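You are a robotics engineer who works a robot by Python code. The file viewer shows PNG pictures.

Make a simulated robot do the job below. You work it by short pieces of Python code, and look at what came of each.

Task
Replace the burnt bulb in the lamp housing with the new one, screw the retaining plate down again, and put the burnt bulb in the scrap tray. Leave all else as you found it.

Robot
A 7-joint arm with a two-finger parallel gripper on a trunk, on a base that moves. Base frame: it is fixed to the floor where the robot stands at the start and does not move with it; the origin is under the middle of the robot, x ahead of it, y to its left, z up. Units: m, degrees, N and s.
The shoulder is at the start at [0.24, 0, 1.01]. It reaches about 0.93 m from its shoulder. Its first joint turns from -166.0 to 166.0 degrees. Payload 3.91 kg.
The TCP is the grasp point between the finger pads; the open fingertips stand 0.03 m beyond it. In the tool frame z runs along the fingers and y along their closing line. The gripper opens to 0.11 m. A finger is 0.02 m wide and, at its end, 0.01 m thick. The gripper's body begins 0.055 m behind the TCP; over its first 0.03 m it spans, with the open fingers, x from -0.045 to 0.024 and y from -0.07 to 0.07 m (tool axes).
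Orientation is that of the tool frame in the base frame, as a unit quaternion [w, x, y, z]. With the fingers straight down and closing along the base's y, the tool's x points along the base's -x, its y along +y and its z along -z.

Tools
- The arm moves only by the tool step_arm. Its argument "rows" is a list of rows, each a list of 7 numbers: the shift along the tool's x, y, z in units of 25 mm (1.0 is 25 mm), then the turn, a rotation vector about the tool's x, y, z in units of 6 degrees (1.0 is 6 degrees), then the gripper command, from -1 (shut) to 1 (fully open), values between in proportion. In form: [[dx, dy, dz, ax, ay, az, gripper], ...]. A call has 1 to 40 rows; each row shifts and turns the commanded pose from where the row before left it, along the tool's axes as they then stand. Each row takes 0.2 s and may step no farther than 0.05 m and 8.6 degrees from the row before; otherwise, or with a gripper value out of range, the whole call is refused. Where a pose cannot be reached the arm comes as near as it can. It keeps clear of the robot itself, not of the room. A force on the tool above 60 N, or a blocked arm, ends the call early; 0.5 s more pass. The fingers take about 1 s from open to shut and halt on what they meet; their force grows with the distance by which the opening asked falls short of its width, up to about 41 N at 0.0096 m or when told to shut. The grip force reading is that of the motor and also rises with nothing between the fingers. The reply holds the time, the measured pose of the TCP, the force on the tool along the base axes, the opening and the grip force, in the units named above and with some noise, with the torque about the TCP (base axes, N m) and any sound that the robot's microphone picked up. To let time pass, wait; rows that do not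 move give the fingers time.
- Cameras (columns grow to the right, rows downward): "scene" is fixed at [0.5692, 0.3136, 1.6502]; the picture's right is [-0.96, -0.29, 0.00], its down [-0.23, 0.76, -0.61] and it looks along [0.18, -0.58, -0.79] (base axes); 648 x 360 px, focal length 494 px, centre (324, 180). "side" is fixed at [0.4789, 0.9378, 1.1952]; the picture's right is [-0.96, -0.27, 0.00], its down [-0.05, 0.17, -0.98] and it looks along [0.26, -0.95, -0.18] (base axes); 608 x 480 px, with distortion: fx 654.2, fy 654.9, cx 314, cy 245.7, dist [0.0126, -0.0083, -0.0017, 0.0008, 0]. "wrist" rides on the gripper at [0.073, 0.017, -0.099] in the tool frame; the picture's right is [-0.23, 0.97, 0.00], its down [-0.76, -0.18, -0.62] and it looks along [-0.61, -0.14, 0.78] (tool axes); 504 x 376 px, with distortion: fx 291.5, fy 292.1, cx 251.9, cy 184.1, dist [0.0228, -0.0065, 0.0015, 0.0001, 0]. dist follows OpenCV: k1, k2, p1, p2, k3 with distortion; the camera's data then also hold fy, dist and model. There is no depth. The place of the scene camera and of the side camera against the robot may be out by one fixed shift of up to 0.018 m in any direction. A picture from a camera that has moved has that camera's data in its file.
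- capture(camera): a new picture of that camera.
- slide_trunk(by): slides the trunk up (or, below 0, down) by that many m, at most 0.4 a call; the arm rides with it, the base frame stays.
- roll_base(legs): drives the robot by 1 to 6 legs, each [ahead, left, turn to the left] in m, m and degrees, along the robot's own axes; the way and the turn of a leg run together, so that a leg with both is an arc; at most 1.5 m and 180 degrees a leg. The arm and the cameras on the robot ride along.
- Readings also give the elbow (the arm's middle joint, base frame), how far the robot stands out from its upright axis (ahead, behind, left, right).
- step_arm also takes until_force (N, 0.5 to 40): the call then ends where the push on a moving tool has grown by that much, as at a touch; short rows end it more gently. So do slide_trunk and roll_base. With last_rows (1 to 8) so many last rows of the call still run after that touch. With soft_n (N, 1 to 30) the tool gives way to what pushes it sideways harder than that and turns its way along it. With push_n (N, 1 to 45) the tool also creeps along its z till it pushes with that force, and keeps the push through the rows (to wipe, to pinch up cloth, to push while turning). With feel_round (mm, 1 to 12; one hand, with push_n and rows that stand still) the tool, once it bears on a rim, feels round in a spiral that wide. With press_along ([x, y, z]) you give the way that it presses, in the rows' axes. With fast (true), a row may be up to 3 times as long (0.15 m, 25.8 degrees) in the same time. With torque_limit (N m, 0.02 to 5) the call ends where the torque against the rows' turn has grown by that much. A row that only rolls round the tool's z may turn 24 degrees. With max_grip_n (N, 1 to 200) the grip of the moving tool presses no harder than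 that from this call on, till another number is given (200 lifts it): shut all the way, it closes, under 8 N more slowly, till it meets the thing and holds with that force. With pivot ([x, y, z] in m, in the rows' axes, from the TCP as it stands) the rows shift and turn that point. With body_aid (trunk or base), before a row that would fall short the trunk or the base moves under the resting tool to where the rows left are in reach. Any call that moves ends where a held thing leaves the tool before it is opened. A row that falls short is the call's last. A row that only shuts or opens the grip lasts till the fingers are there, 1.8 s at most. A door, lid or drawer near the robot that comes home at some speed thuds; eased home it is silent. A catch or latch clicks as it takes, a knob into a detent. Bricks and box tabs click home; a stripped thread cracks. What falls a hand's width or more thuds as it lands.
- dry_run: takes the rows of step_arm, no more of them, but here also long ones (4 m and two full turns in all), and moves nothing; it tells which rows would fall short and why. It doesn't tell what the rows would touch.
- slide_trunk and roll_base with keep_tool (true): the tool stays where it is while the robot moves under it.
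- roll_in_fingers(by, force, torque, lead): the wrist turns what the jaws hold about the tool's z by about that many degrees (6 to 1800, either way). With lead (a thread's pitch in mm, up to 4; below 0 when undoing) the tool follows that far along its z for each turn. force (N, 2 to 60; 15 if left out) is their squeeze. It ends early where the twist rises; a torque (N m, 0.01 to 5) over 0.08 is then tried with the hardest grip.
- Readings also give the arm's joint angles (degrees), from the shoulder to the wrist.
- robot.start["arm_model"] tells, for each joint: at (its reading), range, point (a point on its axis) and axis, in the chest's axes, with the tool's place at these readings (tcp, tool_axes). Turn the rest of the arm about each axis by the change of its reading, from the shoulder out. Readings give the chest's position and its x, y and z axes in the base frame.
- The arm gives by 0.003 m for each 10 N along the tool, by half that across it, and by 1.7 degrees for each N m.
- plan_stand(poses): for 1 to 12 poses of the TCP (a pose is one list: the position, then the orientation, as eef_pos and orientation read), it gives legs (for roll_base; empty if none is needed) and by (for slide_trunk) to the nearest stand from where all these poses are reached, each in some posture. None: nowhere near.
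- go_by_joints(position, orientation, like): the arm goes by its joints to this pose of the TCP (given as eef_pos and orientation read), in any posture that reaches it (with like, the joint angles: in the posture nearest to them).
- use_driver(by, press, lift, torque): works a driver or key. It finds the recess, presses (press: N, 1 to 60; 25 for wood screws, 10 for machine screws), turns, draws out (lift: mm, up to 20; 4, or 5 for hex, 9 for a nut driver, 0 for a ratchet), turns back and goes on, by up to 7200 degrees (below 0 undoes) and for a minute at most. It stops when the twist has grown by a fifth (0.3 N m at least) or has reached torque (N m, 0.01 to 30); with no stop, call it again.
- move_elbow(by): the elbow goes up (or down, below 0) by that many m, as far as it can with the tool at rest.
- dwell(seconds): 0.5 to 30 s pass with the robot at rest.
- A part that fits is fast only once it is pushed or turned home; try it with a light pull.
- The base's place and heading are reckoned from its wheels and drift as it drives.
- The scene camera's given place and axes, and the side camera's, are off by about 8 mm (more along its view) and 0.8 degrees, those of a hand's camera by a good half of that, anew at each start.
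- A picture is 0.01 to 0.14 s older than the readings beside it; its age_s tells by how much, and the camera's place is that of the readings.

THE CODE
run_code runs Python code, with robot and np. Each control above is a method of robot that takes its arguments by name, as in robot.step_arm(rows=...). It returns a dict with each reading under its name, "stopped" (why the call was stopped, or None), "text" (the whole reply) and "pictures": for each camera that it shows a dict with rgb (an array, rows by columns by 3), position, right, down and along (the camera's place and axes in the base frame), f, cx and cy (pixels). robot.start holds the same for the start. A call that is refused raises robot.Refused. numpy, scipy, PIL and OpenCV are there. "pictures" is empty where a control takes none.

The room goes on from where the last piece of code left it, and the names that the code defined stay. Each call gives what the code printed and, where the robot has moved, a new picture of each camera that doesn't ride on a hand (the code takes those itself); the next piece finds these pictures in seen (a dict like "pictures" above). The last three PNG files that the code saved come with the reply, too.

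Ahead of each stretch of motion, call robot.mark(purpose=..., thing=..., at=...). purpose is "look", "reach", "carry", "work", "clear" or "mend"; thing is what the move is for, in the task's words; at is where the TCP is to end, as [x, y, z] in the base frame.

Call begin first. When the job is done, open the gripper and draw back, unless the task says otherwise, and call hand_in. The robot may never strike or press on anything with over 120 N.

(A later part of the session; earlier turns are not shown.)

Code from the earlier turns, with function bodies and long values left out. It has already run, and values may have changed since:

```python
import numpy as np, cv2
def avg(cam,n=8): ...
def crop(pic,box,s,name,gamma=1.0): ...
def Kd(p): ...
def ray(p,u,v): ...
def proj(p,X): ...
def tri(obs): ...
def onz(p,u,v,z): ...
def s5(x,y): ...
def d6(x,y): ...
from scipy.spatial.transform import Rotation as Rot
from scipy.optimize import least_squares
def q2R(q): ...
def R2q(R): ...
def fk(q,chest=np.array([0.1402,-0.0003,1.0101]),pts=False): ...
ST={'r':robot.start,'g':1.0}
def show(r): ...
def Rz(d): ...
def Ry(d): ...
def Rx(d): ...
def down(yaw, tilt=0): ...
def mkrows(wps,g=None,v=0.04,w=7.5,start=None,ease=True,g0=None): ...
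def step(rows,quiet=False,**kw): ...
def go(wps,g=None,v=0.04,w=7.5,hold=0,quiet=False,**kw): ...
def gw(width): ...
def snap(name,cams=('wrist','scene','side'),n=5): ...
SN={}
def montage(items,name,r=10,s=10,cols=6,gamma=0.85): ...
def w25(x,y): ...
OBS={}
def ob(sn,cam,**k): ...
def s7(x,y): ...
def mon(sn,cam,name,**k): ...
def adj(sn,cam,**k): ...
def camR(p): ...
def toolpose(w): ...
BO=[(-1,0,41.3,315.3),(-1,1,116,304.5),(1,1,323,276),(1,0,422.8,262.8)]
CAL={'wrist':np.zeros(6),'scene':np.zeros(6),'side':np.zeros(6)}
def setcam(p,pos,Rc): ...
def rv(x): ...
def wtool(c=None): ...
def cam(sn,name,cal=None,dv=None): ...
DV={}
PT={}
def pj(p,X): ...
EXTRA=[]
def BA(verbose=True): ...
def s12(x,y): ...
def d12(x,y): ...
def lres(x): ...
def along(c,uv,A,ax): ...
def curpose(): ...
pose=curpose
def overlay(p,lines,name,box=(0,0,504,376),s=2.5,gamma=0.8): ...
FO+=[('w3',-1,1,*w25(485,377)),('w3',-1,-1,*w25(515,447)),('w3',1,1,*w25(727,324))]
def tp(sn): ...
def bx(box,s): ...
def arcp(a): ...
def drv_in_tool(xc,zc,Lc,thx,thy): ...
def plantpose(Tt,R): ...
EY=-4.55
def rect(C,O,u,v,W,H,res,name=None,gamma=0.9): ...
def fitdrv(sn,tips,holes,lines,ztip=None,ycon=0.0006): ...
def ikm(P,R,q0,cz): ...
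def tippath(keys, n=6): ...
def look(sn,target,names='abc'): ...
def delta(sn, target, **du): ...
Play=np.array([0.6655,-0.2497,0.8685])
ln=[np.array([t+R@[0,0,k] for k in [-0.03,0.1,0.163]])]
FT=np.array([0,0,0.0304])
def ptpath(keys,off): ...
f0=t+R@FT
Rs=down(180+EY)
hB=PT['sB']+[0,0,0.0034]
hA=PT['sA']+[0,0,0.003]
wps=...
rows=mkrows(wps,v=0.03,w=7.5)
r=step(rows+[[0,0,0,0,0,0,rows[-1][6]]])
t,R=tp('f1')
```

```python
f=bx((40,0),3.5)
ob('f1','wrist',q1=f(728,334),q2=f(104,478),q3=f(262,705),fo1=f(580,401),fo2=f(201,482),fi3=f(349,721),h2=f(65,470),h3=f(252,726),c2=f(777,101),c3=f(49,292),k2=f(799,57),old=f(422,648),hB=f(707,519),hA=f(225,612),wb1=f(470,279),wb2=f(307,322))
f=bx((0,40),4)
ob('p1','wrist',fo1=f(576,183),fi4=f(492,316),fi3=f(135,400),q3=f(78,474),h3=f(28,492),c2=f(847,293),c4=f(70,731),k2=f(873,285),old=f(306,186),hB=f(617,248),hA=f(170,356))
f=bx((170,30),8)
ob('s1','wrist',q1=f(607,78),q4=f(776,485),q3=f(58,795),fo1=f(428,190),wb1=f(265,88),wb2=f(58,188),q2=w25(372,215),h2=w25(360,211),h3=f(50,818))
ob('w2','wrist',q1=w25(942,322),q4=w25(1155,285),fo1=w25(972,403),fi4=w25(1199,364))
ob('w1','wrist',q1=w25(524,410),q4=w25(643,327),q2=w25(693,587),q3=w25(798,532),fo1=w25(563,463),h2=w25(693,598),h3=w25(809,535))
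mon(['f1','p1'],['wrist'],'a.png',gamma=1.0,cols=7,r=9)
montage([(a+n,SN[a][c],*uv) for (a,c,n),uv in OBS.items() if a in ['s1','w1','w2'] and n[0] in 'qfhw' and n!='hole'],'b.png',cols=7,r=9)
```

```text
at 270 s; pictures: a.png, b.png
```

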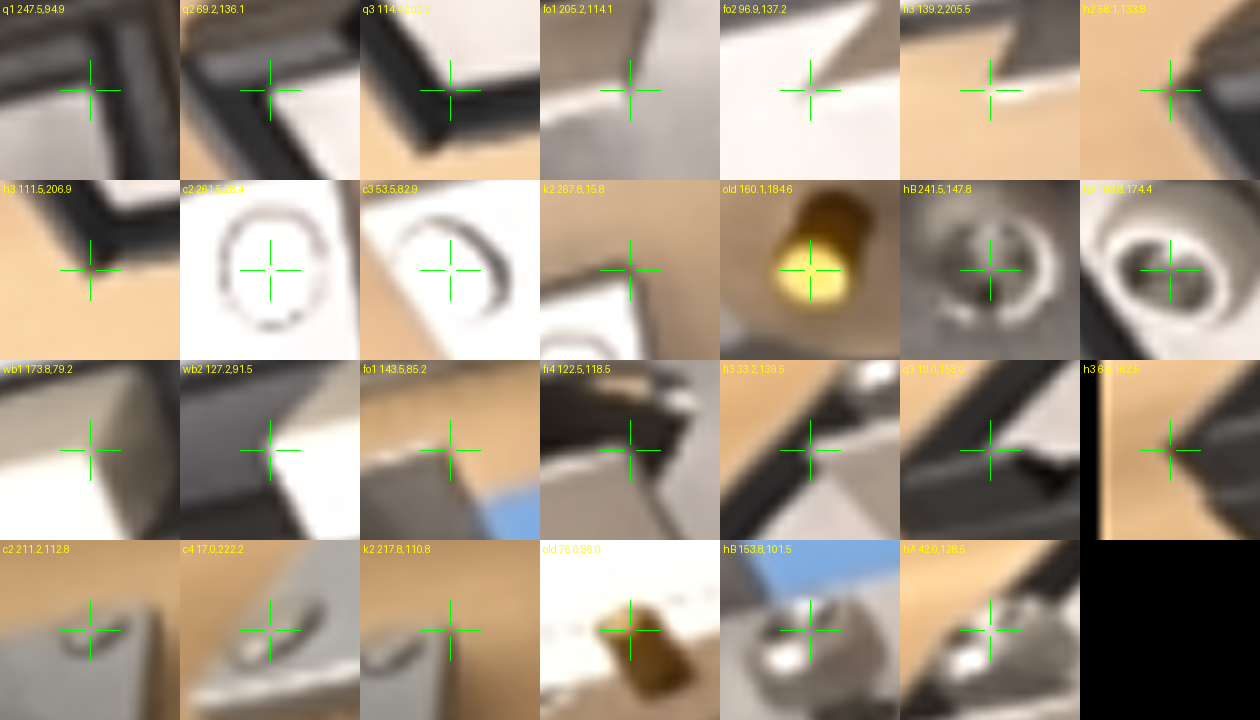

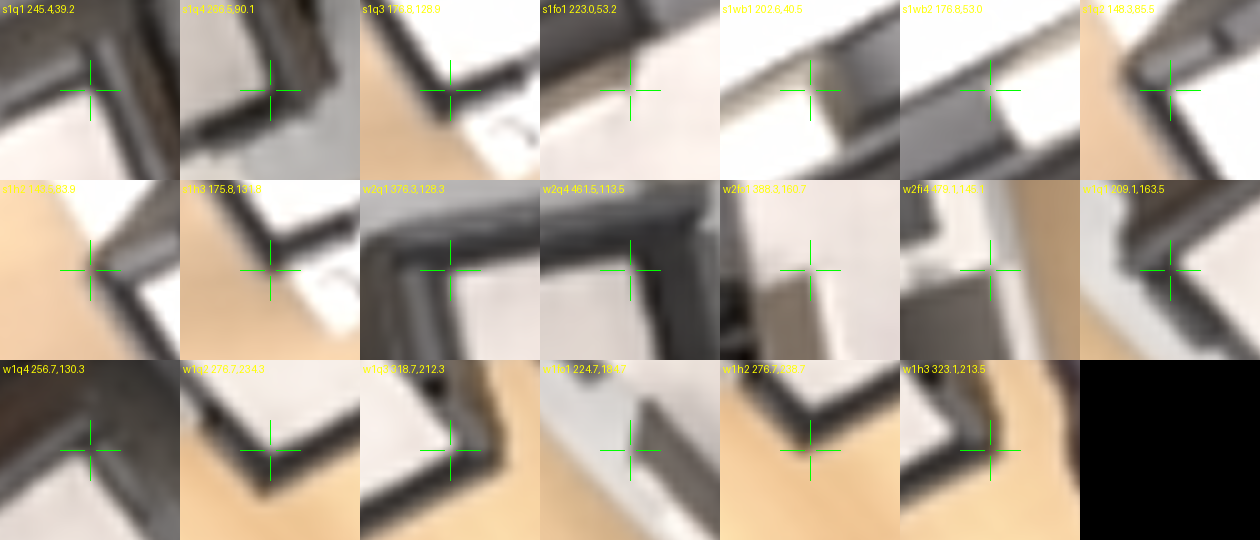

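```python
adj('f1','wrist',q1=(.2,-.3),fo1=(-.3,.2),fo2=(-.3,.4),fi3=(0,.5),hB=(-.2,0),hA=(0,.5),old=(0,.5),h3=(0,.5))
adj('p1','wrist',fo1=(-.6,-.2),hB=(0,-.8),hA=(-.3,-.5),old=(-.4,-.8),c4=(-.7,0),c2=(.3,.2))
adj('w1','wrist',q1=(.5,-.5),q4=(-1.2,.2),q3=(.6,0),h3=(.7,.5),h2=(0,.7))
adj('w2','wrist',q4=(0,-.8),fo1=(.8,0),fi4=(.7,0))
adj('s1','wrist',q3=(-.4,-.3),h3=(-.5,.3))
f=bx((40,0),3.5)
FO+=[('f1',-1,1,*f(632,507)),('f1',-1,-1,*f(674,625)),('f1',1,1,*f(778,475))]
import inspect
SIG={'t':0.0012,'r':0.003}
def BA(verbose=True):
    names=sorted({k[2] for k in OBS if sum(1 for j in OBS if j[2]==k[2])>=2})
    views=sorted({k[0] for k in OBS if k[1]=='wrist'})
    X0=[tri([(cam(a,c),*uv) for (a,c,m),uv in OBS.items() if m==n])[0] for n in names]
    x0=np.r_[CAL['wrist'],CAL['scene'],CAL['side'],[0.01,0,0.03,0.024,0.045,0.022,-0.06],np.ravel([DV.get(v,np.zeros(6)) for v in views]),np.ravel(X0)]
    def unpack(x):
        cal={'wrist':x[:6],'scene':x[6:12],'side':x[12:18]};f=x[18:25]
        dv={v:x[25+6*i:31+6*i] for i,v in enumerate(views)}
        P=dict(zip(names,x[25+6*len(views):].reshape(-1,3)));return cal,f,dv,P
    grp={}
    for (a,c,n),uv in OBS.items():
        if n in names: grp.setdefault((a,c),[]).append((n,uv))
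    def res(x,lab=False):
        cal,f,dv,P=unpack(x);r=[];L=[]
        for (a,c),l in grp.items():
            e=pj(cam(a,c,cal,dv.get(a)),[P[n] for n,_ in l])-np.array([uv for _,uv in l]);r+=list(e.ravel()/0.45)
            if lab: L+=[(a,c,n,ee) for (n,_),ee in zip(l,e)]
        wt=wtool(cal['wrist'])
        for sn,sy,sx,u,v in FO:
            e=pj(wt,[sx*f[0],sy*(SN[sn]['width']/2+f[1]),f[2]])-(u,v);r+=list(e/0.6);L.append((sn,'F',(sy,sx),e))
        for sy,i,u,v in BO:
            e=pj(wt,[f[3],sy*f[4+i],f[6]])-(u,v);r+=list(e/1.0);L.append(('b','B',(sy,i),e))
        r+=list(cal['wrist']/np.r_[[.005]*3,[.007]*3])
        for c in ['scene','side']: r+=list(cal[c]/np.r_[[.012]*3,[.012]*3])
        r+=list((f-[0.01,0,0.03,0.024,0.045,0.022,-0.06])/[.001,.001,.0007,.002,.05,.05,.02])
        for v in views: r+=list(dv[v]/np.r_[[SIG['t']]*3,[SIG['r']]*3])
        for fn in EXTRA: r+=list(fn(cal,dv,P))
        return L if lab else np.array(r)
    sol=least_squares(res,x0,x_scale=0.001,loss='soft_l1',f_scale=2,max_nfev=40)
    cal,f,dv,P=unpack(sol.x);CAL.update(cal);DV.update(dv);PT.update(P);CAL['f']=f
    if verbose:
        cov=np.linalg.inv(sol.jac.T@sol.jac);sd=unpack(np.sqrt(np.diag(cov)))
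        print('cost',sol.cost,'f',f)
        for c in cal: print(c,cal[c],sd[0][c])
        for v in dv: print(v,dv[v])
        for n in P: print(n,P[n],sd[3][n])
        print([(a,c,n,e.round(1)) for a,c,n,e in res(sol.x,True) if np.abs(e).max()>0.9])
EXTRA.append(lambda cal,dv,P:[(P[c][2]-P['q1'][2])/.0002 for c in ['q2','q3','q4']]+[(P[c][2]-P['fo1'][2])/.0002 for c in ['fi3','fi4']]+list((P['hB']-P['sB'])[:2]/.0004)+list((P['hA']-P['sA'])[:2]/.0004)+[(P['h2'][2]-P['h3'][2])/.0002])
BA()
t,R=tp('f1');print('screw in tool',R.T@(PT['hB']-t))
```

```text
cost 72.7251955255982 f [ 0.0098  0.0007  0.0301  0.0229  0.0461  0.0253 -0.0634]
wrist [ 0.0079  0.0055 -0.0031 -0.0016  0.0078  0.0021] [0.0005 0.0003 0.0008 0.0017 0.0022 0.0018]
scene [-0.0053  0.01    0.0113 -0.0066  0.0034 -0.008 ] [0.0038 0.0039 0.0049 0.0044 0.0043 0.0028]
side [0.0045 0.0033 0.0026 0.0012 0.0135 0.0073] [0.0037 0.0054 0.004  0.0028 0.0037 0.0029]
f1 [ 0.     -0.0017 -0.0006 -0.0007 -0.0001 -0.0001]
l1 [-0.0007  0.0004  0.0007 -0.0006 -0.0001  0.    ]
p1 [ 0.0001  0.0003 -0.0002 -0.0016 -0.0015  0.    ]
s1 [ 0.0001 -0.001   0.0003  0.0002 -0.0002  0.0018]
v1 [-0.0001  0.0006 -0.0005  0.0008 -0.0005 -0.0002]
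w1 [ 0.0006  0.0011 -0.0001 -0.0004 -0.0003 -0.0004]
w2 [-0.0001  0.0004 -0.0005  0.0011 -0.0008  0.0016]
w3 [ 0.0001 -0.0005  0.0009  0.0002 -0.001  -0.0016]
bA [ 0.8626 -0.1481  0.8619] [0.0007 0.0007 0.0009]
bB [ 0.8599 -0.1814  0.8619] [0.0006 0.0007 0.0009]
c1 [ 0.7063 -0.2174  0.855 ] [0.0006 0.0006 0.0008]
c2 [ 0.7992 -0.2245  0.855 ] [0.0005 0.0005 0.0008]
c3 [ 0.8091 -0.0957  0.8549] [0.0006 0.0009 0.0008]
c4 [ 0.7161 -0.0881  0.855 ] [0.0006 0.0009 0.0008]
fi3 [ 0.7357 -0.1247  0.8986] [0.0006 0.0008 0.0008]
fi4 [ 0.7315 -0.1841  0.8986] [0.0006 0.0006 0.0008]
fo1 [ 0.7794 -0.1882  0.8986] [0.0005 0.0006 0.0007]
h2 [ 0.7898 -0.1043  0.8895] [0.0006 0.0009 0.0008]
h3 [ 0.7341 -0.0999  0.8895] [0.0006 0.0009 0.0008]
hA [ 0.761  -0.1153  0.8947] [0.0006 0.0008 0.0008]
hB [ 0.7542 -0.1984  0.8955] [0.0005 0.0006 0.0008]
hole [ 0.8791 -0.2391  0.8817] [0.0007 0.0006 0.001 ]
k1 [ 0.7016 -0.2214  0.8548] [0.0006 0.0006 0.001 ]
k2 [ 0.8034 -0.2295  0.8534] [0.0005 0.0005 0.0008]
new [0.7506 0.0114 0.9143] [0.0007 0.0013 0.0009]
old [ 0.7575 -0.1564  0.9164] [0.0005 0.0006 0.0007]
pB [ 0.9682 -0.2602  0.9108] [0.0012 0.0007 0.001 ]
pBL [0.9814 0.1177 0.8557] [0.0016 0.0019 0.0011]
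pBR [ 0.9325 -0.2952  0.8557] [0.0009 0.0007 0.001 ]
pTR [ 1.0788 -0.3123  1.1127] [0.0024 0.0028 0.002 ]
ps [ 0.9459 -0.2781  0.8751] [0.001  0.0007 0.001 ]
q1 [ 0.7783 -0.21    0.8881] [0.0005 0.0006 0.0008]
q2 [ 0.7863 -0.1077  0.888 ] [0.0006 0.0008 0.0008]
q3 [ 0.7378 -0.1042  0.8883] [0.0006 0.0009 0.0008]
q4 [ 0.7291 -0.2061  0.8879] [0.0006 0.0006 0.0008]
sA [ 0.761  -0.1154  0.8913] [0.0006 0.0008 0.0008]
sB [ 0.7545 -0.1983  0.8913] [0.0005 0.0006 0.0008]
tc [ 0.6348 -0.4642  0.8502] [0.0012 0.0014 0.0015]
tip [ 0.8616 -0.4275  0.8555] [0.0014 0.0028 0.002 ]
wb1 [ 0.7931 -0.1721  0.872 ] [0.0008 0.0012 0.0032]
wb2 [ 0.7955 -0.1451  0.874 ] [0.0007 0.0014 0.0027]
[('w1', 'wrist', 'fo1', array([0.3, 1.4])), ('v1', 'wrist', 'c2', array([-0.2,  1. ])), ('s1', 'wrist', 'q3', array([ 0.3, -1.2])), ('p1', 'wrist', 'q3', array([-1.7,  0.8])), ('start', 'F', (-1, 1), array([-1. , -0.2])), ('f1', 'F', (-1, -1), array([-1.5, -4.1]))]
screw in tool [ 0.0023 -0.0018  0.0356]
at 270 s; pictures: none, as the robot has not moved
```

```python
FO=[x for x in FO if not (x[0]=='f1' and x[1]==-1 and x[2]==-1)]
def gray(p): return np.asarray(p['rgb'],np.float32).mean(2)
def match(sn,ref,name,h=7,S=6,C=None,X=None,uvref=None):
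    C=cam(sn,'wrist') if C is None else C;Cr=cam(ref,'wrist');X=PT[name] if X is None else X
    uv=pj(C,X)
    if not(h+S+1<uv[0]<503-h-S and h+S+1<uv[1]<375-h-S): return None
    uvref=np.array(OBS[(ref,'wrist',name)]) if uvref is None else np.array(uvref)
    J=np.array([pj(Cr,onz(C,*(uv+e),X[2]))-pj(Cr,X) for e in ([1,0],[0,1])]).T
    k=4;g=np.arange(-h*k,h*k+1)/k;gx,gy=np.meshgrid(g,g)
    tpl=cv2.remap(gray(Cr),(uvref[0]+J[0,0]*gx+J[0,1]*gy).astype(np.float32),(uvref[1]+J[1,0]*gx+J[1,1]*gy).astype(np.float32),cv2.INTER_CUBIC)
    g=np.arange(-(h+S)*k,(h+S)*k+1)/k;gx,gy=np.meshgrid(g,g)
    im=cv2.remap(gray(C),(uv[0]+gx).astype(np.float32),(uv[1]+gy).astype(np.float32),cv2.INTER_CUBIC)
    m=cv2.matchTemplate(im,tpl,cv2.TM_CCOEFF_NORMED);j,i=np.unravel_index(m.argmax(),m.shape)
    return uv+(np.array([i,j])-S*k)/k,float(m.max())
def pnp(sn,obs,verbose=True):
    def res(x):
        C=cam(sn,'wrist',dv=x);return np.r_[np.ravel([pj(C,PT[n])-uv for n,uv in obs.items()])/0.5,x/np.r_[[.002]*3,[.003]*3]]
    s=least_squares(res,np.zeros(6),x_scale=.001,loss='soft_l1',f_scale=1.5);DV[sn]=s.x
    sd=np.sqrt(np.diag(np.linalg.inv(s.jac.T@s.jac)))
    if verbose: print('dv',s.x,'sd',sd[:3],{n:(pj(cam(sn,'wrist'),PT[n])-uv).round(1).tolist() for n,uv in obs.items()})
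def autopnp(sn,refs,names,thr=0.88,init=None,verbose=True):
    if init is not None: DV[sn]=np.array(init)
    for it in range(2):
        obs={}
        for n in names:
            c=[match(sn,r,n,S=7 if it==0 else 3) for r in refs if (r,'wrist',n) in OBS];c=[x for x in c if x]
            if c:
                uv,sc=max(c,key=lambda x:x[1])
                if sc>thr: obs[n]=uv
        pnp(sn,obs,verbose and it==1)
    return obs
STAT=['c1','c2','c3','c4','k1','k2','h2','h3','wb1','wb2','bA','bB']
PLATE=['q1','q2','q3','q4','fo1','fi3','fi4']
t,R=tp('f1');dT=R.T@(PT['hB']-t)-[0,0,0.026]
p,R=pose()
r=go([(p+R@dT,R)],v=0.004,g=gw(0.016),until_force=4,hold=1)
snap('f2');o=autopnp('f2',['f1','s1'],STAT+PLATE+['old','hA','hB'],init=DV['f1'])
t,R=tp('f2');print('screw in tool',R.T@(PT['hB']-t),'tips z',(t+R@[0,0,0.0301])[2])
overlay(cam('f2','wrist'),[PT['hB'],t+R@[0,0,0.026]],'a.png',(180,90,310,220),7,0.9)
```

```text
{'stopped': None, 'time_s': 271.4, 'eef_pos': [0.757, -0.2, 0.9231], 'orientation': [0.0, 0.999, -0.041, 0.0], 'ft_force': [-0.1, -0.3, 0.1], 'wrist_torque': [0.03, 0.04, 0.0], 'width': 0.0156, 'gripper_force': 0.0, 'joint angles': [-24.6, 101.1, 90.1, 90.1, 78.9, 89.8, -60.8], 'elbow': [0.5749, 0.1131, 1.121]}
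["joints allow a turn about the tool's z of: [230.0, -120.0]"]
dv [-0.0006 -0.0005  0.0019  0.0007  0.     -0.0007] sd [0.0002 0.0002 0.0003] {'c3': [0.0, 0.2], 'k2': [0.1, 0.1], 'h2': [-0.0, 0.2], 'h3': [-0.1, -0.3], 'wb1': [0.3, 0.0], 'wb2': [0.0, -0.0], 'q1': [0.0, -0.2], 'q2': [-0.3, 0.2], 'q3': [0.2, -0.5], 'fi3': [-0.1, 0.3], 'old': [0.2, -0.2], 'hA': [-0.3, 0.2]}
screw in tool [-0.0015 -0.0002  0.0273] tips z 0.8926554220938622
at 271 s; pictures: scene, side, a.png
```

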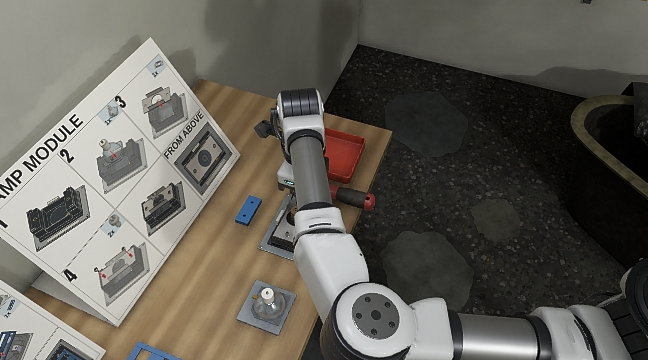

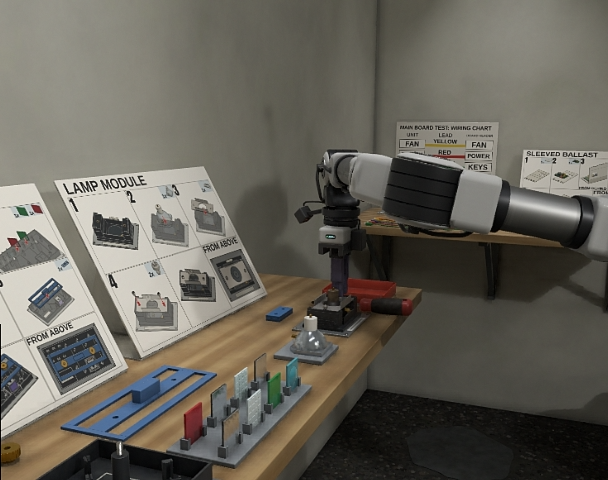

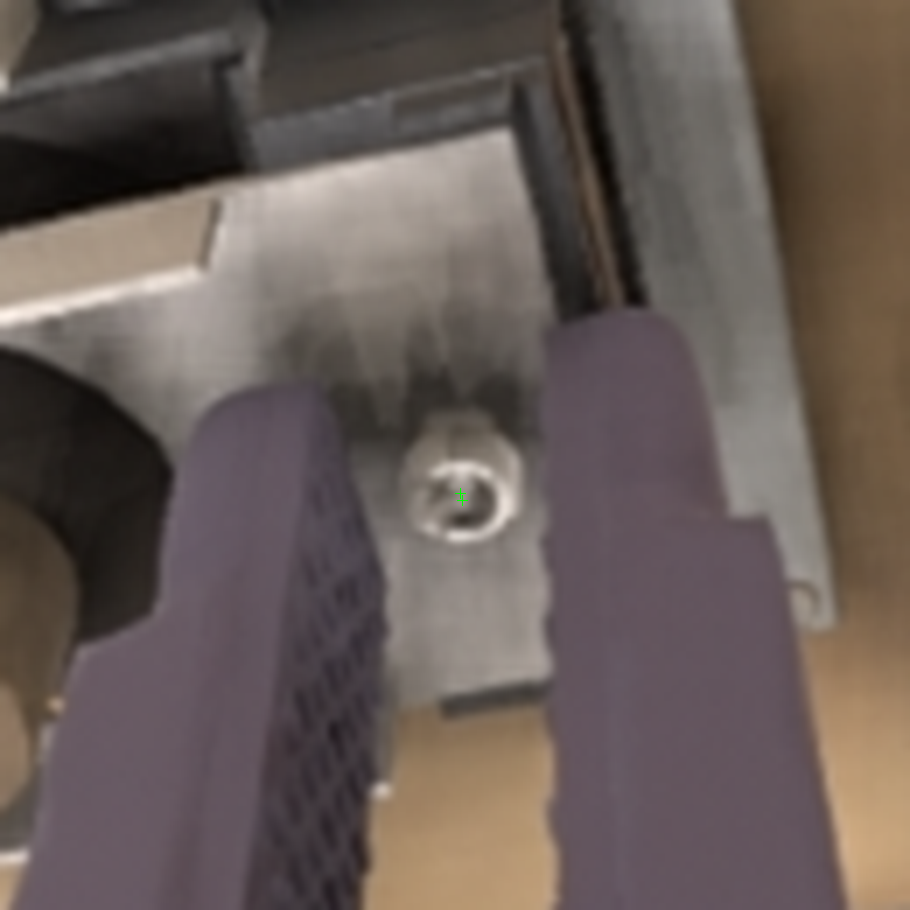

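```python
def nudge(dT,g=None,**k):
    g=ST['g'] if g is None else g
    return step([[*(np.array(dT)/0.025).tolist(),0,0,0,g]],quiet=True,**k)
nudge([-0.0014,-0.0002,0.0013])
snap('f3');o=autopnp('f3',['f1','s1'],STAT+PLATE+['old','hA'],init=DV['f2'])
t,R=tp('f3');print('screw in tool',R.T@(PT['hB']-t),'tips z',(t+R@[0,0,0.0301])[2],R[:,2],ST['r']['eef_pos'],ST['r']['ft_force'])
```

```text
dv [-0.0007 -0.0007  0.0006  0.0003  0.0001 -0.0005] sd [0.0002 0.0002 0.0003] {'c3': [0.0, 0.3], 'k2': [0.0, 0.2], 'h2': [0.0, 0.0], 'h3': [0.0, -0.2], 'wb1': [0.0, 0.0], 'wb2': [-0.2, -0.2], 'q1': [0.3, -0.0], 'q2': [-0.2, 0.0], 'q3': [0.3, -0.5], 'fi3': [0.0, 0.3], 'old': [0.0, -0.2], 'hA': [-0.2, 0.3]}
screw in tool [-0.0001  0.0002  0.0263] tips z 0.8917144351160666 [-0.0001 -0.0006 -1.    ] [0.7554, -0.1985, 0.9216] [0.2, 0.8, -0.5]
at 272 s; pictures: scene, side
```

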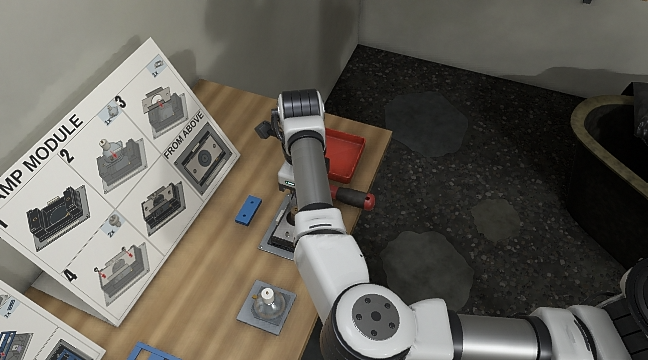

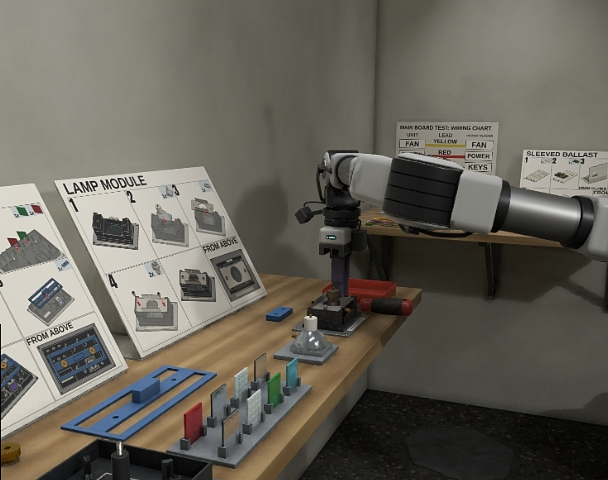

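```python
robot.mark(purpose="work",thing="first plate screw (spin out)",at=(t+[0,0,0.004]).tolist())
r=robot.roll_in_fingers(by=-1800,force=12,lead=-0.75);ST['r']=r;show(r)
snap('f4');t,R=tp('f4');print(t-tp('f3')[0],np.degrees(np.arctan2(-R[1,0],-R[0,0])))
crop(SN['f4']['wrist'],(150,60,340,230),5.5,'a.png',0.8)
crop(SN['f4']['side'],(310,260,370,320),14,'b.png',0.7)
```

```text
{'stopped': 'it has come off its thread and is still held', 'time_s': 289.3, 'eef_pos': [0.755, -0.1974, 0.9268], 'orientation': [-0.003, 0.671, 0.741, 0.0], 'ft_force': [0.2, -0.2, 0.6], 'wrist_torque': [0.02, -0.01, 0.01], 'width': 0.0081, 'gripper_force': 30.0, 'joint angles': [-23.9, 110.5, 99.2, 90.2, 69.3, 81.6, -158.7], 'elbow': [0.5663, 0.1063, 1.173]}
['fingers rolled: -280.0', 'strokes: 3', 'stopped: it has come off its thread and is still held']
[-0.0001  0.0005  0.004 ] -84.23609734794128
at 289 s; pictures: scene, side, a.png, b.png
```

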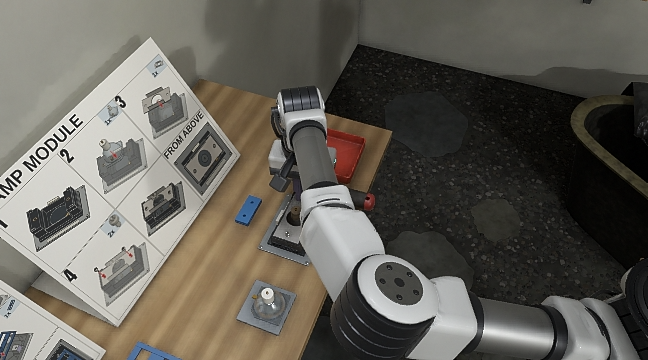

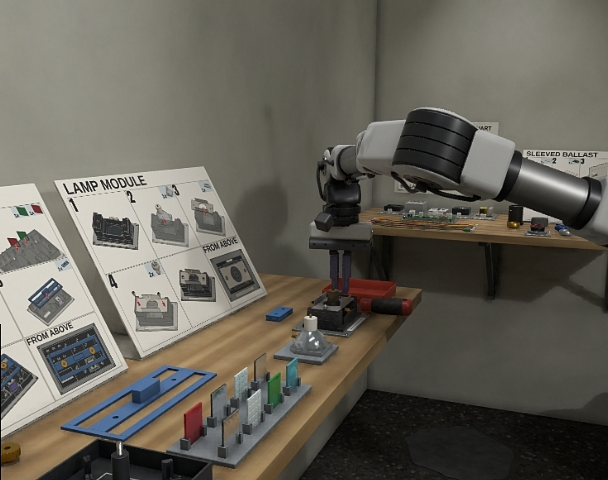

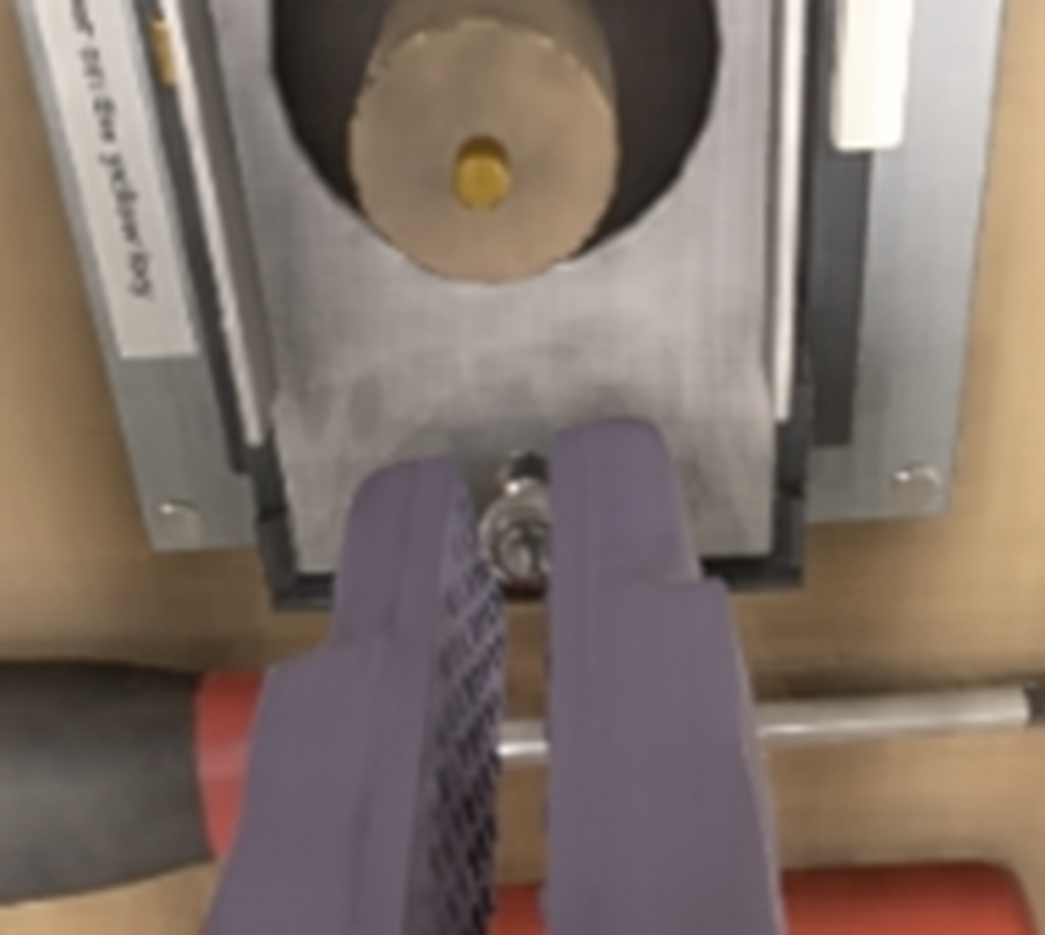

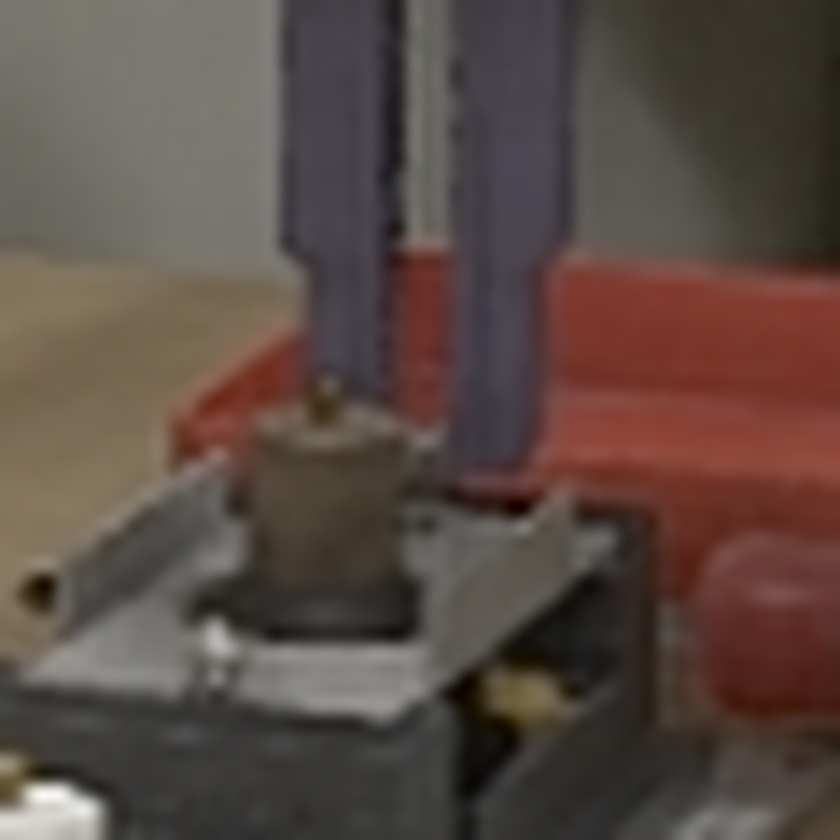

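```python
o=autopnp('f4',['f1','s1','w1','w2'],STAT+PLATE+['old','hA'],thr=0.85)
t,R=tp('f4');print('hole B in tool',R.T@(np.r_[PT['sB'][:2],0.888]-t))
SCT=np.array([0,0,0.0356])
t,R=pose();f0=t+R@SCT
Rb=down(205)
wps=ptpath([(f0+[0,0,0.018],R),(np.array([0.805,-0.198,0.908]),down(245)),(PT['bB']+[-0.005,0,0.022],down(212)),(PT['bB']+[0,0,0.005],Rb)],SCT)
robot.mark(purpose="carry",thing="first plate screw (to the screw block)",at=(PT['bB']+[0,0,0.031]).tolist())
r=go(wps,g=-1,v=0.018,w=8,hold=1,max_grip_n=25)
snap('b1');t,R=tp('b1');print(t+R@SCT-PT['bB'])
overlay(cam('b1','wrist'),[PT['bB'],PT['bA'],t+R@SCT,t+R@[0,0,0.0263]],'a.png',(150,60,340,230),5.5,0.8)
crop(SN['b1']['wrist'],(0,0,504,376),2,'b.png',0.9)
```

```text
dv [ 0.0004 -0.001   0.001   0.0005 -0.0008  0.0002] sd [0.0003 0.0003 0.0004] {'k1': [-0.1, -0.1], 'bB': [0.1, -0.2], 'q1': [-0.8, 0.7], 'q4': [0.8, -0.2]}
hole B in tool [ 0.0002 -0.0001  0.0389]
{'stopped': None, 'time_s': 292.0, 'eef_pos': [0.8609, -0.1806, 0.9017], 'orientation': [-0.002, 0.977, 0.215, 0.001], 'ft_force': [0.7, 1.3, -0.2], 'wrist_torque': [0.0, 0.03, 0.02], 'width': 0.0081, 'gripper_force': 29.8, 'joint angles': [-15.3, 100.7, 98.1, 63.7, 76.9, 87.7, -72.1], 'elbow': [0.5901, 0.062, 1.1151]}
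["joints allow a turn about the tool's z of: [240.0, -100.0]"]
[0.0001 0.0012 0.0048]
at 292 s; pictures: scene, side, a.png, b.png
```

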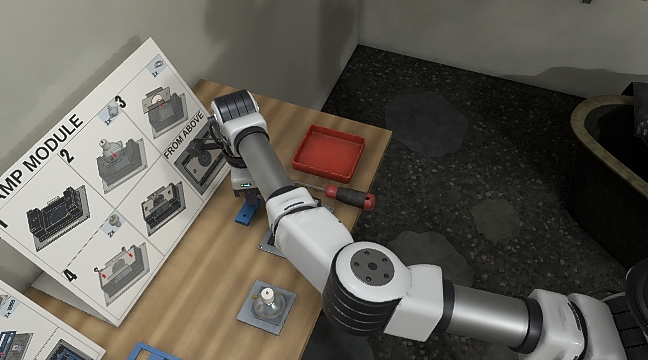

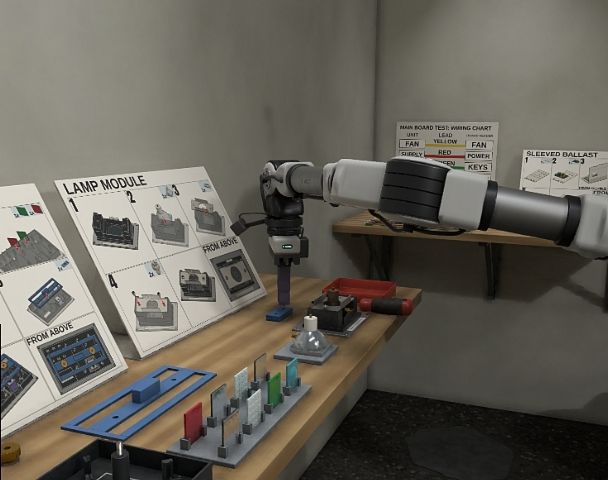

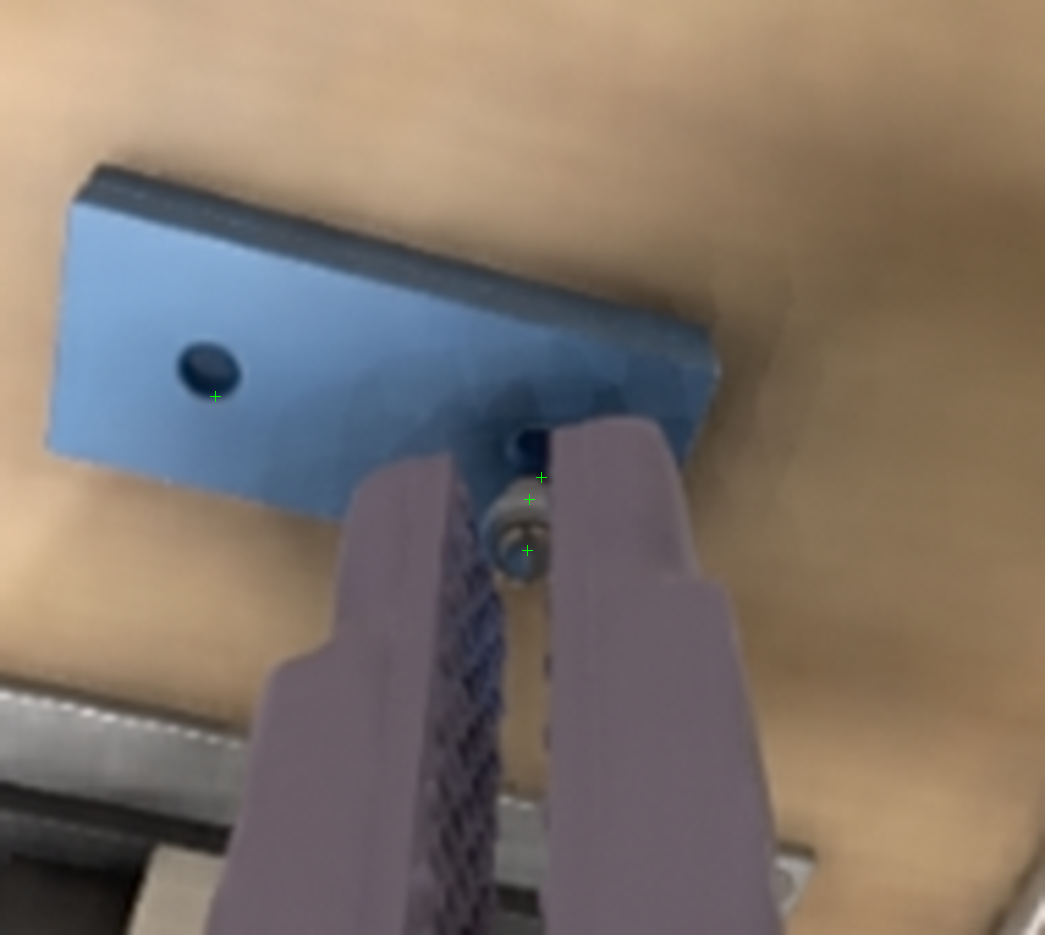

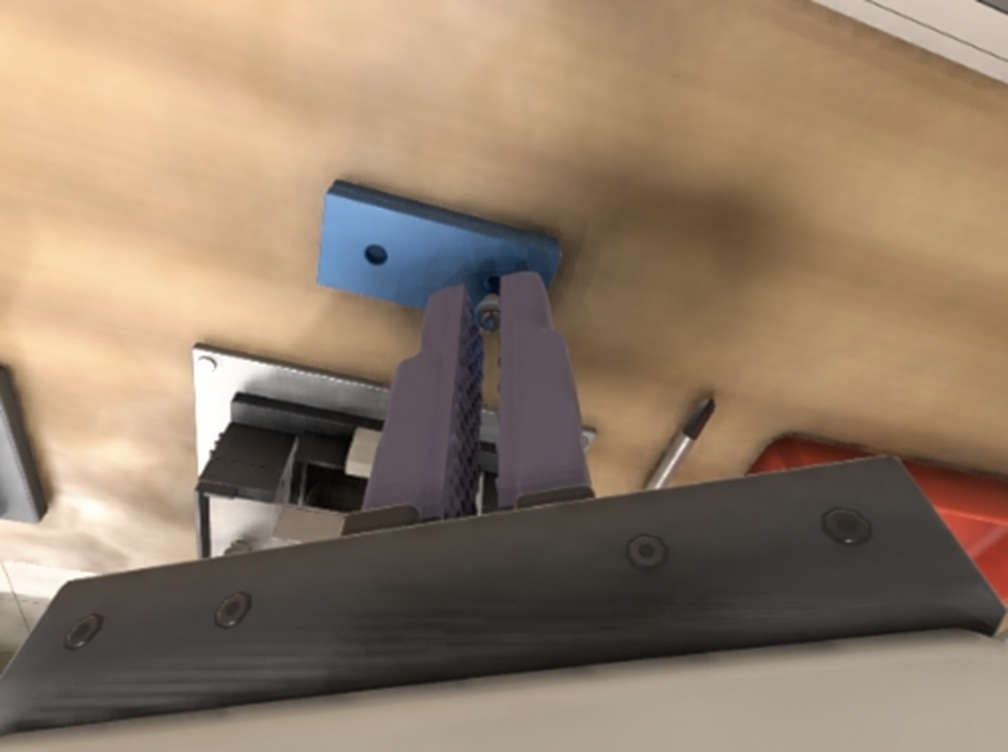

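```python
f=bx((150,60),5.5);f2=bx((0,0),2)
ob('b1','wrist',bA=f(210,370),bB=f(537,451),c3=f2(208,363),k2=f(815,851),h2=f2(196,489),e2=f(74,201),e3=f(46,448),e1=f(721,371),k3=f2(194,344))
ob('v1','wrist',e2=w25(134,29),e3=w25(190,104),e4=w25(327,26),k3=w25(202,230))
ob('w2','wrist',e1=w25(615,467),e4=w25(706,454))
ob('w1','wrist',e2=w25(506,608),e3=w25(546,583))
ob('f1','wrist',k3=bx((40,0),3.5)(15,268))
ob('p1','wrist',e1=bx((0,40),4)(742,168))
montage([(a+n,SN[a][c],*uv) for (a,c,n),uv in OBS.items() if a=='b1' or n[0]=='e' or n=='k3'],'a.png',cols=7,r=9)
```

```text
at 292 s; pictures: a.png
```

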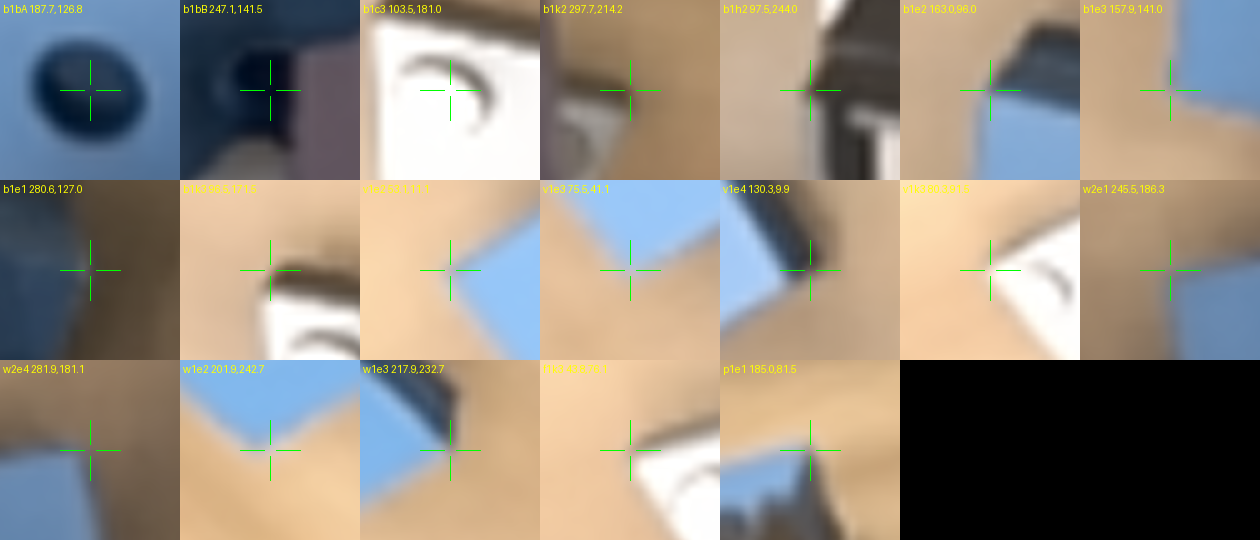

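```python
adj('b1','wrist',bA=(-.2,0),c3=(-.8,.8),k2=(0,1.5),k3=(-.8,2.2),e3=(0,.5),e1=(-.3,0))
adj('v1','wrist',e4=(-1.8,1.2));adj('w2','wrist',e4=(-.8,-.5));adj('w1','wrist',e2=(-.5,.3));adj('f1','wrist',k3=(.3,.5))
EXTRA.append(lambda cal,dv,P:[(P[c][2]-P['bA'][2])/.0002 for c in ['e1','e2','e3','e4']]+[(P[c][2]-P['k2'][2])/.0002 for c in ['k1','k3']])
BA(False)
for n in ['bA','bB','e1','e2','e3','e4','k2','hB','hA','q1']: print(n,PT[n])
print(DV['b1'],CAL['wrist'])
t,R=tp('b1');print('hole in tool',R.T@(PT['bB']-t),R[:,2])
C=cam('b1','wrist');print({n:(pj(C,PT[n])-uv).round(1).tolist() for (a,c,n),uv in OBS.items() if a=='b1'})
def circ(c,r,n=24,R=np.eye(3)): 
    a=np.linspace(0,2*np.pi,n+1);return np.array(c)+(np.stack([np.cos(a),np.sin(a),0*a],1)*r)@R.T
overlay(C,[circ(PT['bB'],.003),circ(PT['bA'],.003),circ(t+R@SCT,.002),circ(t+R@[0,0,0.0295],.004),circ(t+R@[0,0,0.0263],.0028)],'a.png',(220,125,270,175),18,0.6)
```

```text
bA [ 0.8632 -0.1475  0.8608]
bB [ 0.8605 -0.1811  0.8608]
e1 [ 0.873  -0.1972  0.8607]
e2 [ 0.8779 -0.1342  0.8608]
e3 [ 0.8508 -0.1319  0.8608]
e4 [ 0.8456 -0.1948  0.8608]
k2 [ 0.8036 -0.2293  0.8532]
hB [ 0.7543 -0.1981  0.8953]
hA [ 0.7611 -0.1148  0.8945]
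q1 [ 0.7785 -0.2098  0.8878]
[-0.0012 -0.0005  0.0005 -0.0013 -0.0002 -0.0007] [ 0.0079  0.0055 -0.0035 -0.0019  0.0081  0.0025]
hole in tool [0.0013 0.001  0.042 ] [-0.0007  0.0005 -1.    ]
{'bA': [0.0, -0.0], 'bB': [-0.1, 0.2], 'c3': [-0.2, -0.2], 'k2': [0.1, 0.0], 'h2': [-0.1, 0.2], 'e2': [-0.2, 0.1], 'e3': [0.2, -0.2], 'e1': [-0.0, 0.1], 'k3': [0.3, -0.1]}
at 292 s; pictures: a.png
```

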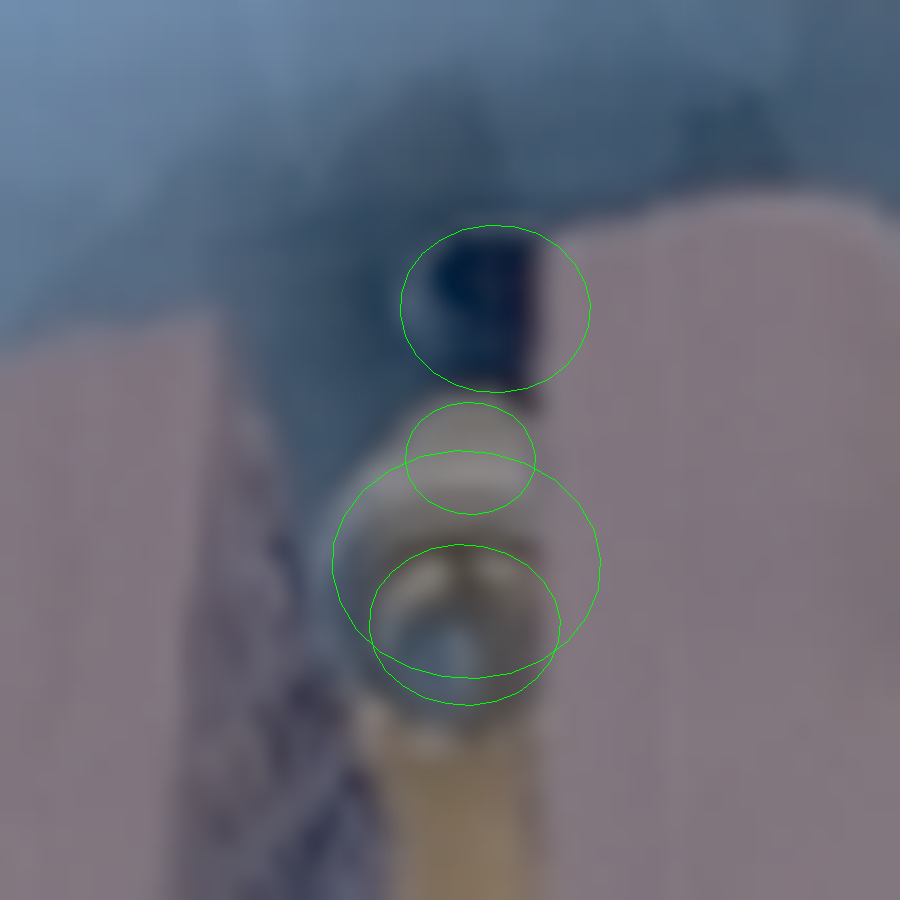

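```python
rows=[[0.0012/.025,0.001/.025,0.003/.025,0,0,0,-1]]+[[0,0,0.002/.025,0,0,0,-1]]*4
r=step(rows,until_force=2.5)
snap('b2');BLK=['bA','e1','e2','e3','e4']
o=autopnp('b2',['b1'],BLK+['c3','k2','k3','h2'],init=DV['b1'])
t,R=tp('b2');print('hole in tool',R.T@(PT['bB']-t))
overlay(cam('b2','wrist'),[circ(PT['bB'],.003)],'a.png',(220,125,270,175),18,0.6)
```

```text
{'stopped': None, 'time_s': 293.5, 'eef_pos': [0.8607, -0.1806, 0.8931], 'orientation': [-0.003, 0.976, 0.216, 0.001], 'ft_force': [-0.5, -0.5, -0.2], 'wrist_torque': [0.0, 0.0, 0.0], 'width': 0.0081, 'gripper_force': 29.4, 'joint angles': [-15.1, 100.0, 98.6, 63.4, 77.3, 87.0, -72.1], 'elbow': [0.5931, 0.0593, 1.1076]}
["joints allow a turn about the tool's z of: [240.0, -100.0]"]
dv [-0.0004  0.0003  0.0003  0.0001 -0.     -0.0013] sd [0.0003 0.0002 0.0004] {'bA': [0.1, -0.2], 'e2': [-0.1, 0.1], 'e3': [0.2, 0.3], 'c3': [-0.2, -0.2], 'k2': [-0.1, -0.1], 'k3': [0.3, -0.2], 'h2': [-0.2, 0.2]}
hole in tool [ 0.0004 -0.0003  0.0323]
at 294 s; pictures: scene, side, a.png
```

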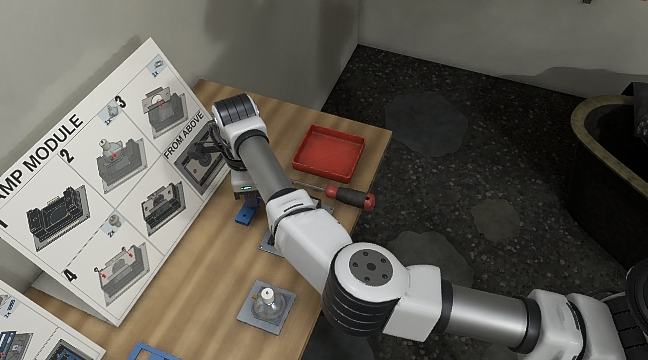

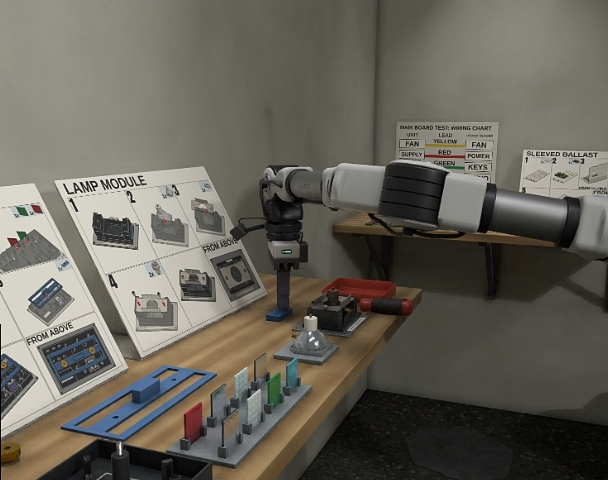

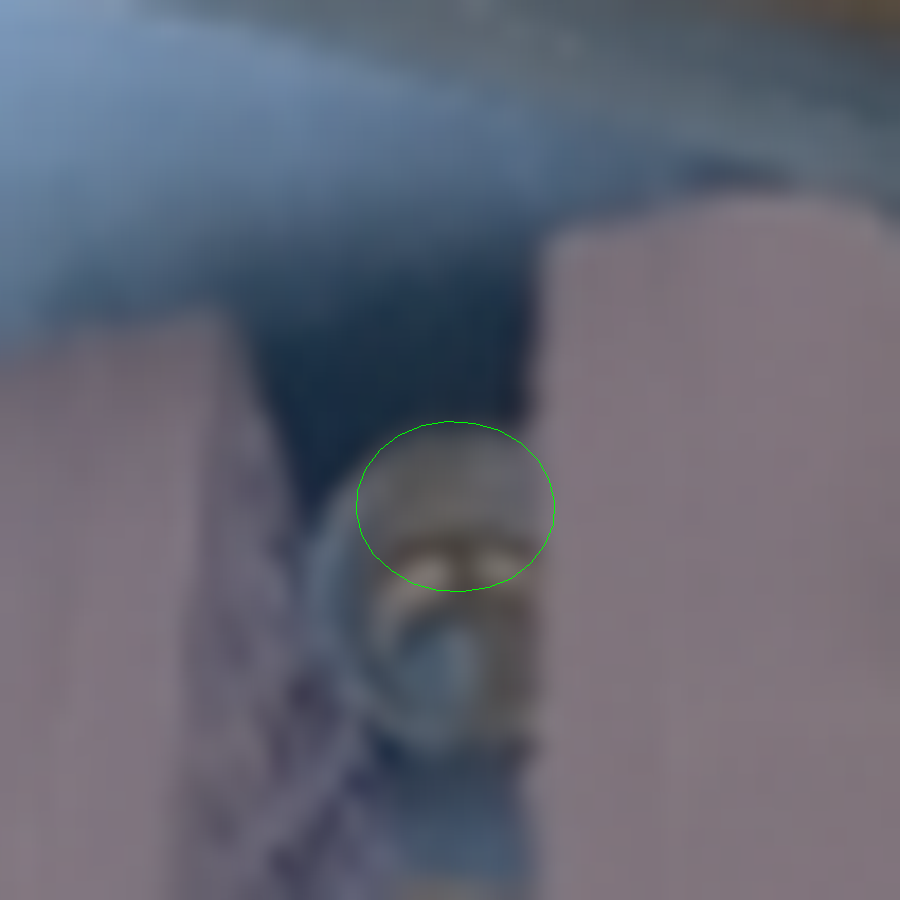

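```python
r=step([[0,0,0.0012/.025,0,0,0,-1],[0,0,0,0,0,0,gw(0.017)]],quiet=True)
snap('b3',('wrist',))
hA=PT['hA'].copy()
t,R=pose();f0=t+R@FT
wps=ptpath([(f0+[0,0,0.02],R),(np.array([0.835,-0.145,0.908]),down(195)),(np.array([0.785,-0.114,0.911]),down(180)),(hA+[0.001,0,0.006],Rs)],FT)
robot.mark(purpose="reach",thing="second plate screw",at=(hA+[0,0,0.026]).tolist())
r=go(wps,v=0.022,w=8,hold=2)
snap('f5');o=autopnp('f5',['f1','s1','v1','b1'],STAT+PLATE+['old','k3','e1','e2','e3','e4'],thr=0.85)
t,R=tp('f5');print('screw in tool',R.T@(PT['hA']-t))
overlay(cam('f5','wrist'),[PT[n] for n in ['hA','old','c2','c3','q1','q2','q3','q4','k2','k3','fo1','h2']],'a.png',(100,0,504,300),3,1.0)
crop(SN['b3']['wrist'],(220,125,270,175),14,'b.png',0.6)
```

```text
{'stopped': None, 'time_s': 296.7, 'eef_pos': [0.7636, -0.1151, 0.9314], 'orientation': [0.0, 0.999, -0.042, 0.002], 'ft_force': [0.3, 0.3, 0.1], 'wrist_torque': [0.02, 0.02, -0.02], 'width': 0.0169, 'gripper_force': 0.1, 'joint angles': [-35.6, 104.8, 91.5, 94.5, 75.5, 87.4, -53.7], 'elbow': [0.5424, 0.1765, 1.1426]}
['mean force: [-0.46, 0.17, -0.06]', "joints allow a turn about the tool's z of: [220.0, -120.0]"]
dv [ 0.0001 -0.0005  0.0006 -0.0042  0.0059  0.0035] sd [0.0003 0.0003 0.0004] {'c1': [0.9, 2.2], 'k1': [0.6, 1.4], 'h2': [0.6, -0.2], 'h3': [-1.6, -0.8], 'wb1': [-2.8, -1.0], 'wb2': [-0.5, 0.9], 'q1': [0.6, -0.1], 'q2': [0.8, 0.3], 'q3': [0.1, -0.8], 'q4': [-0.5, -1.0], 'k3': [-0.4, 0.8]}
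screw in tool [-0.0007  0.0005  0.0376]
at 297 s; pictures: scene, side, a.png, b.png
```

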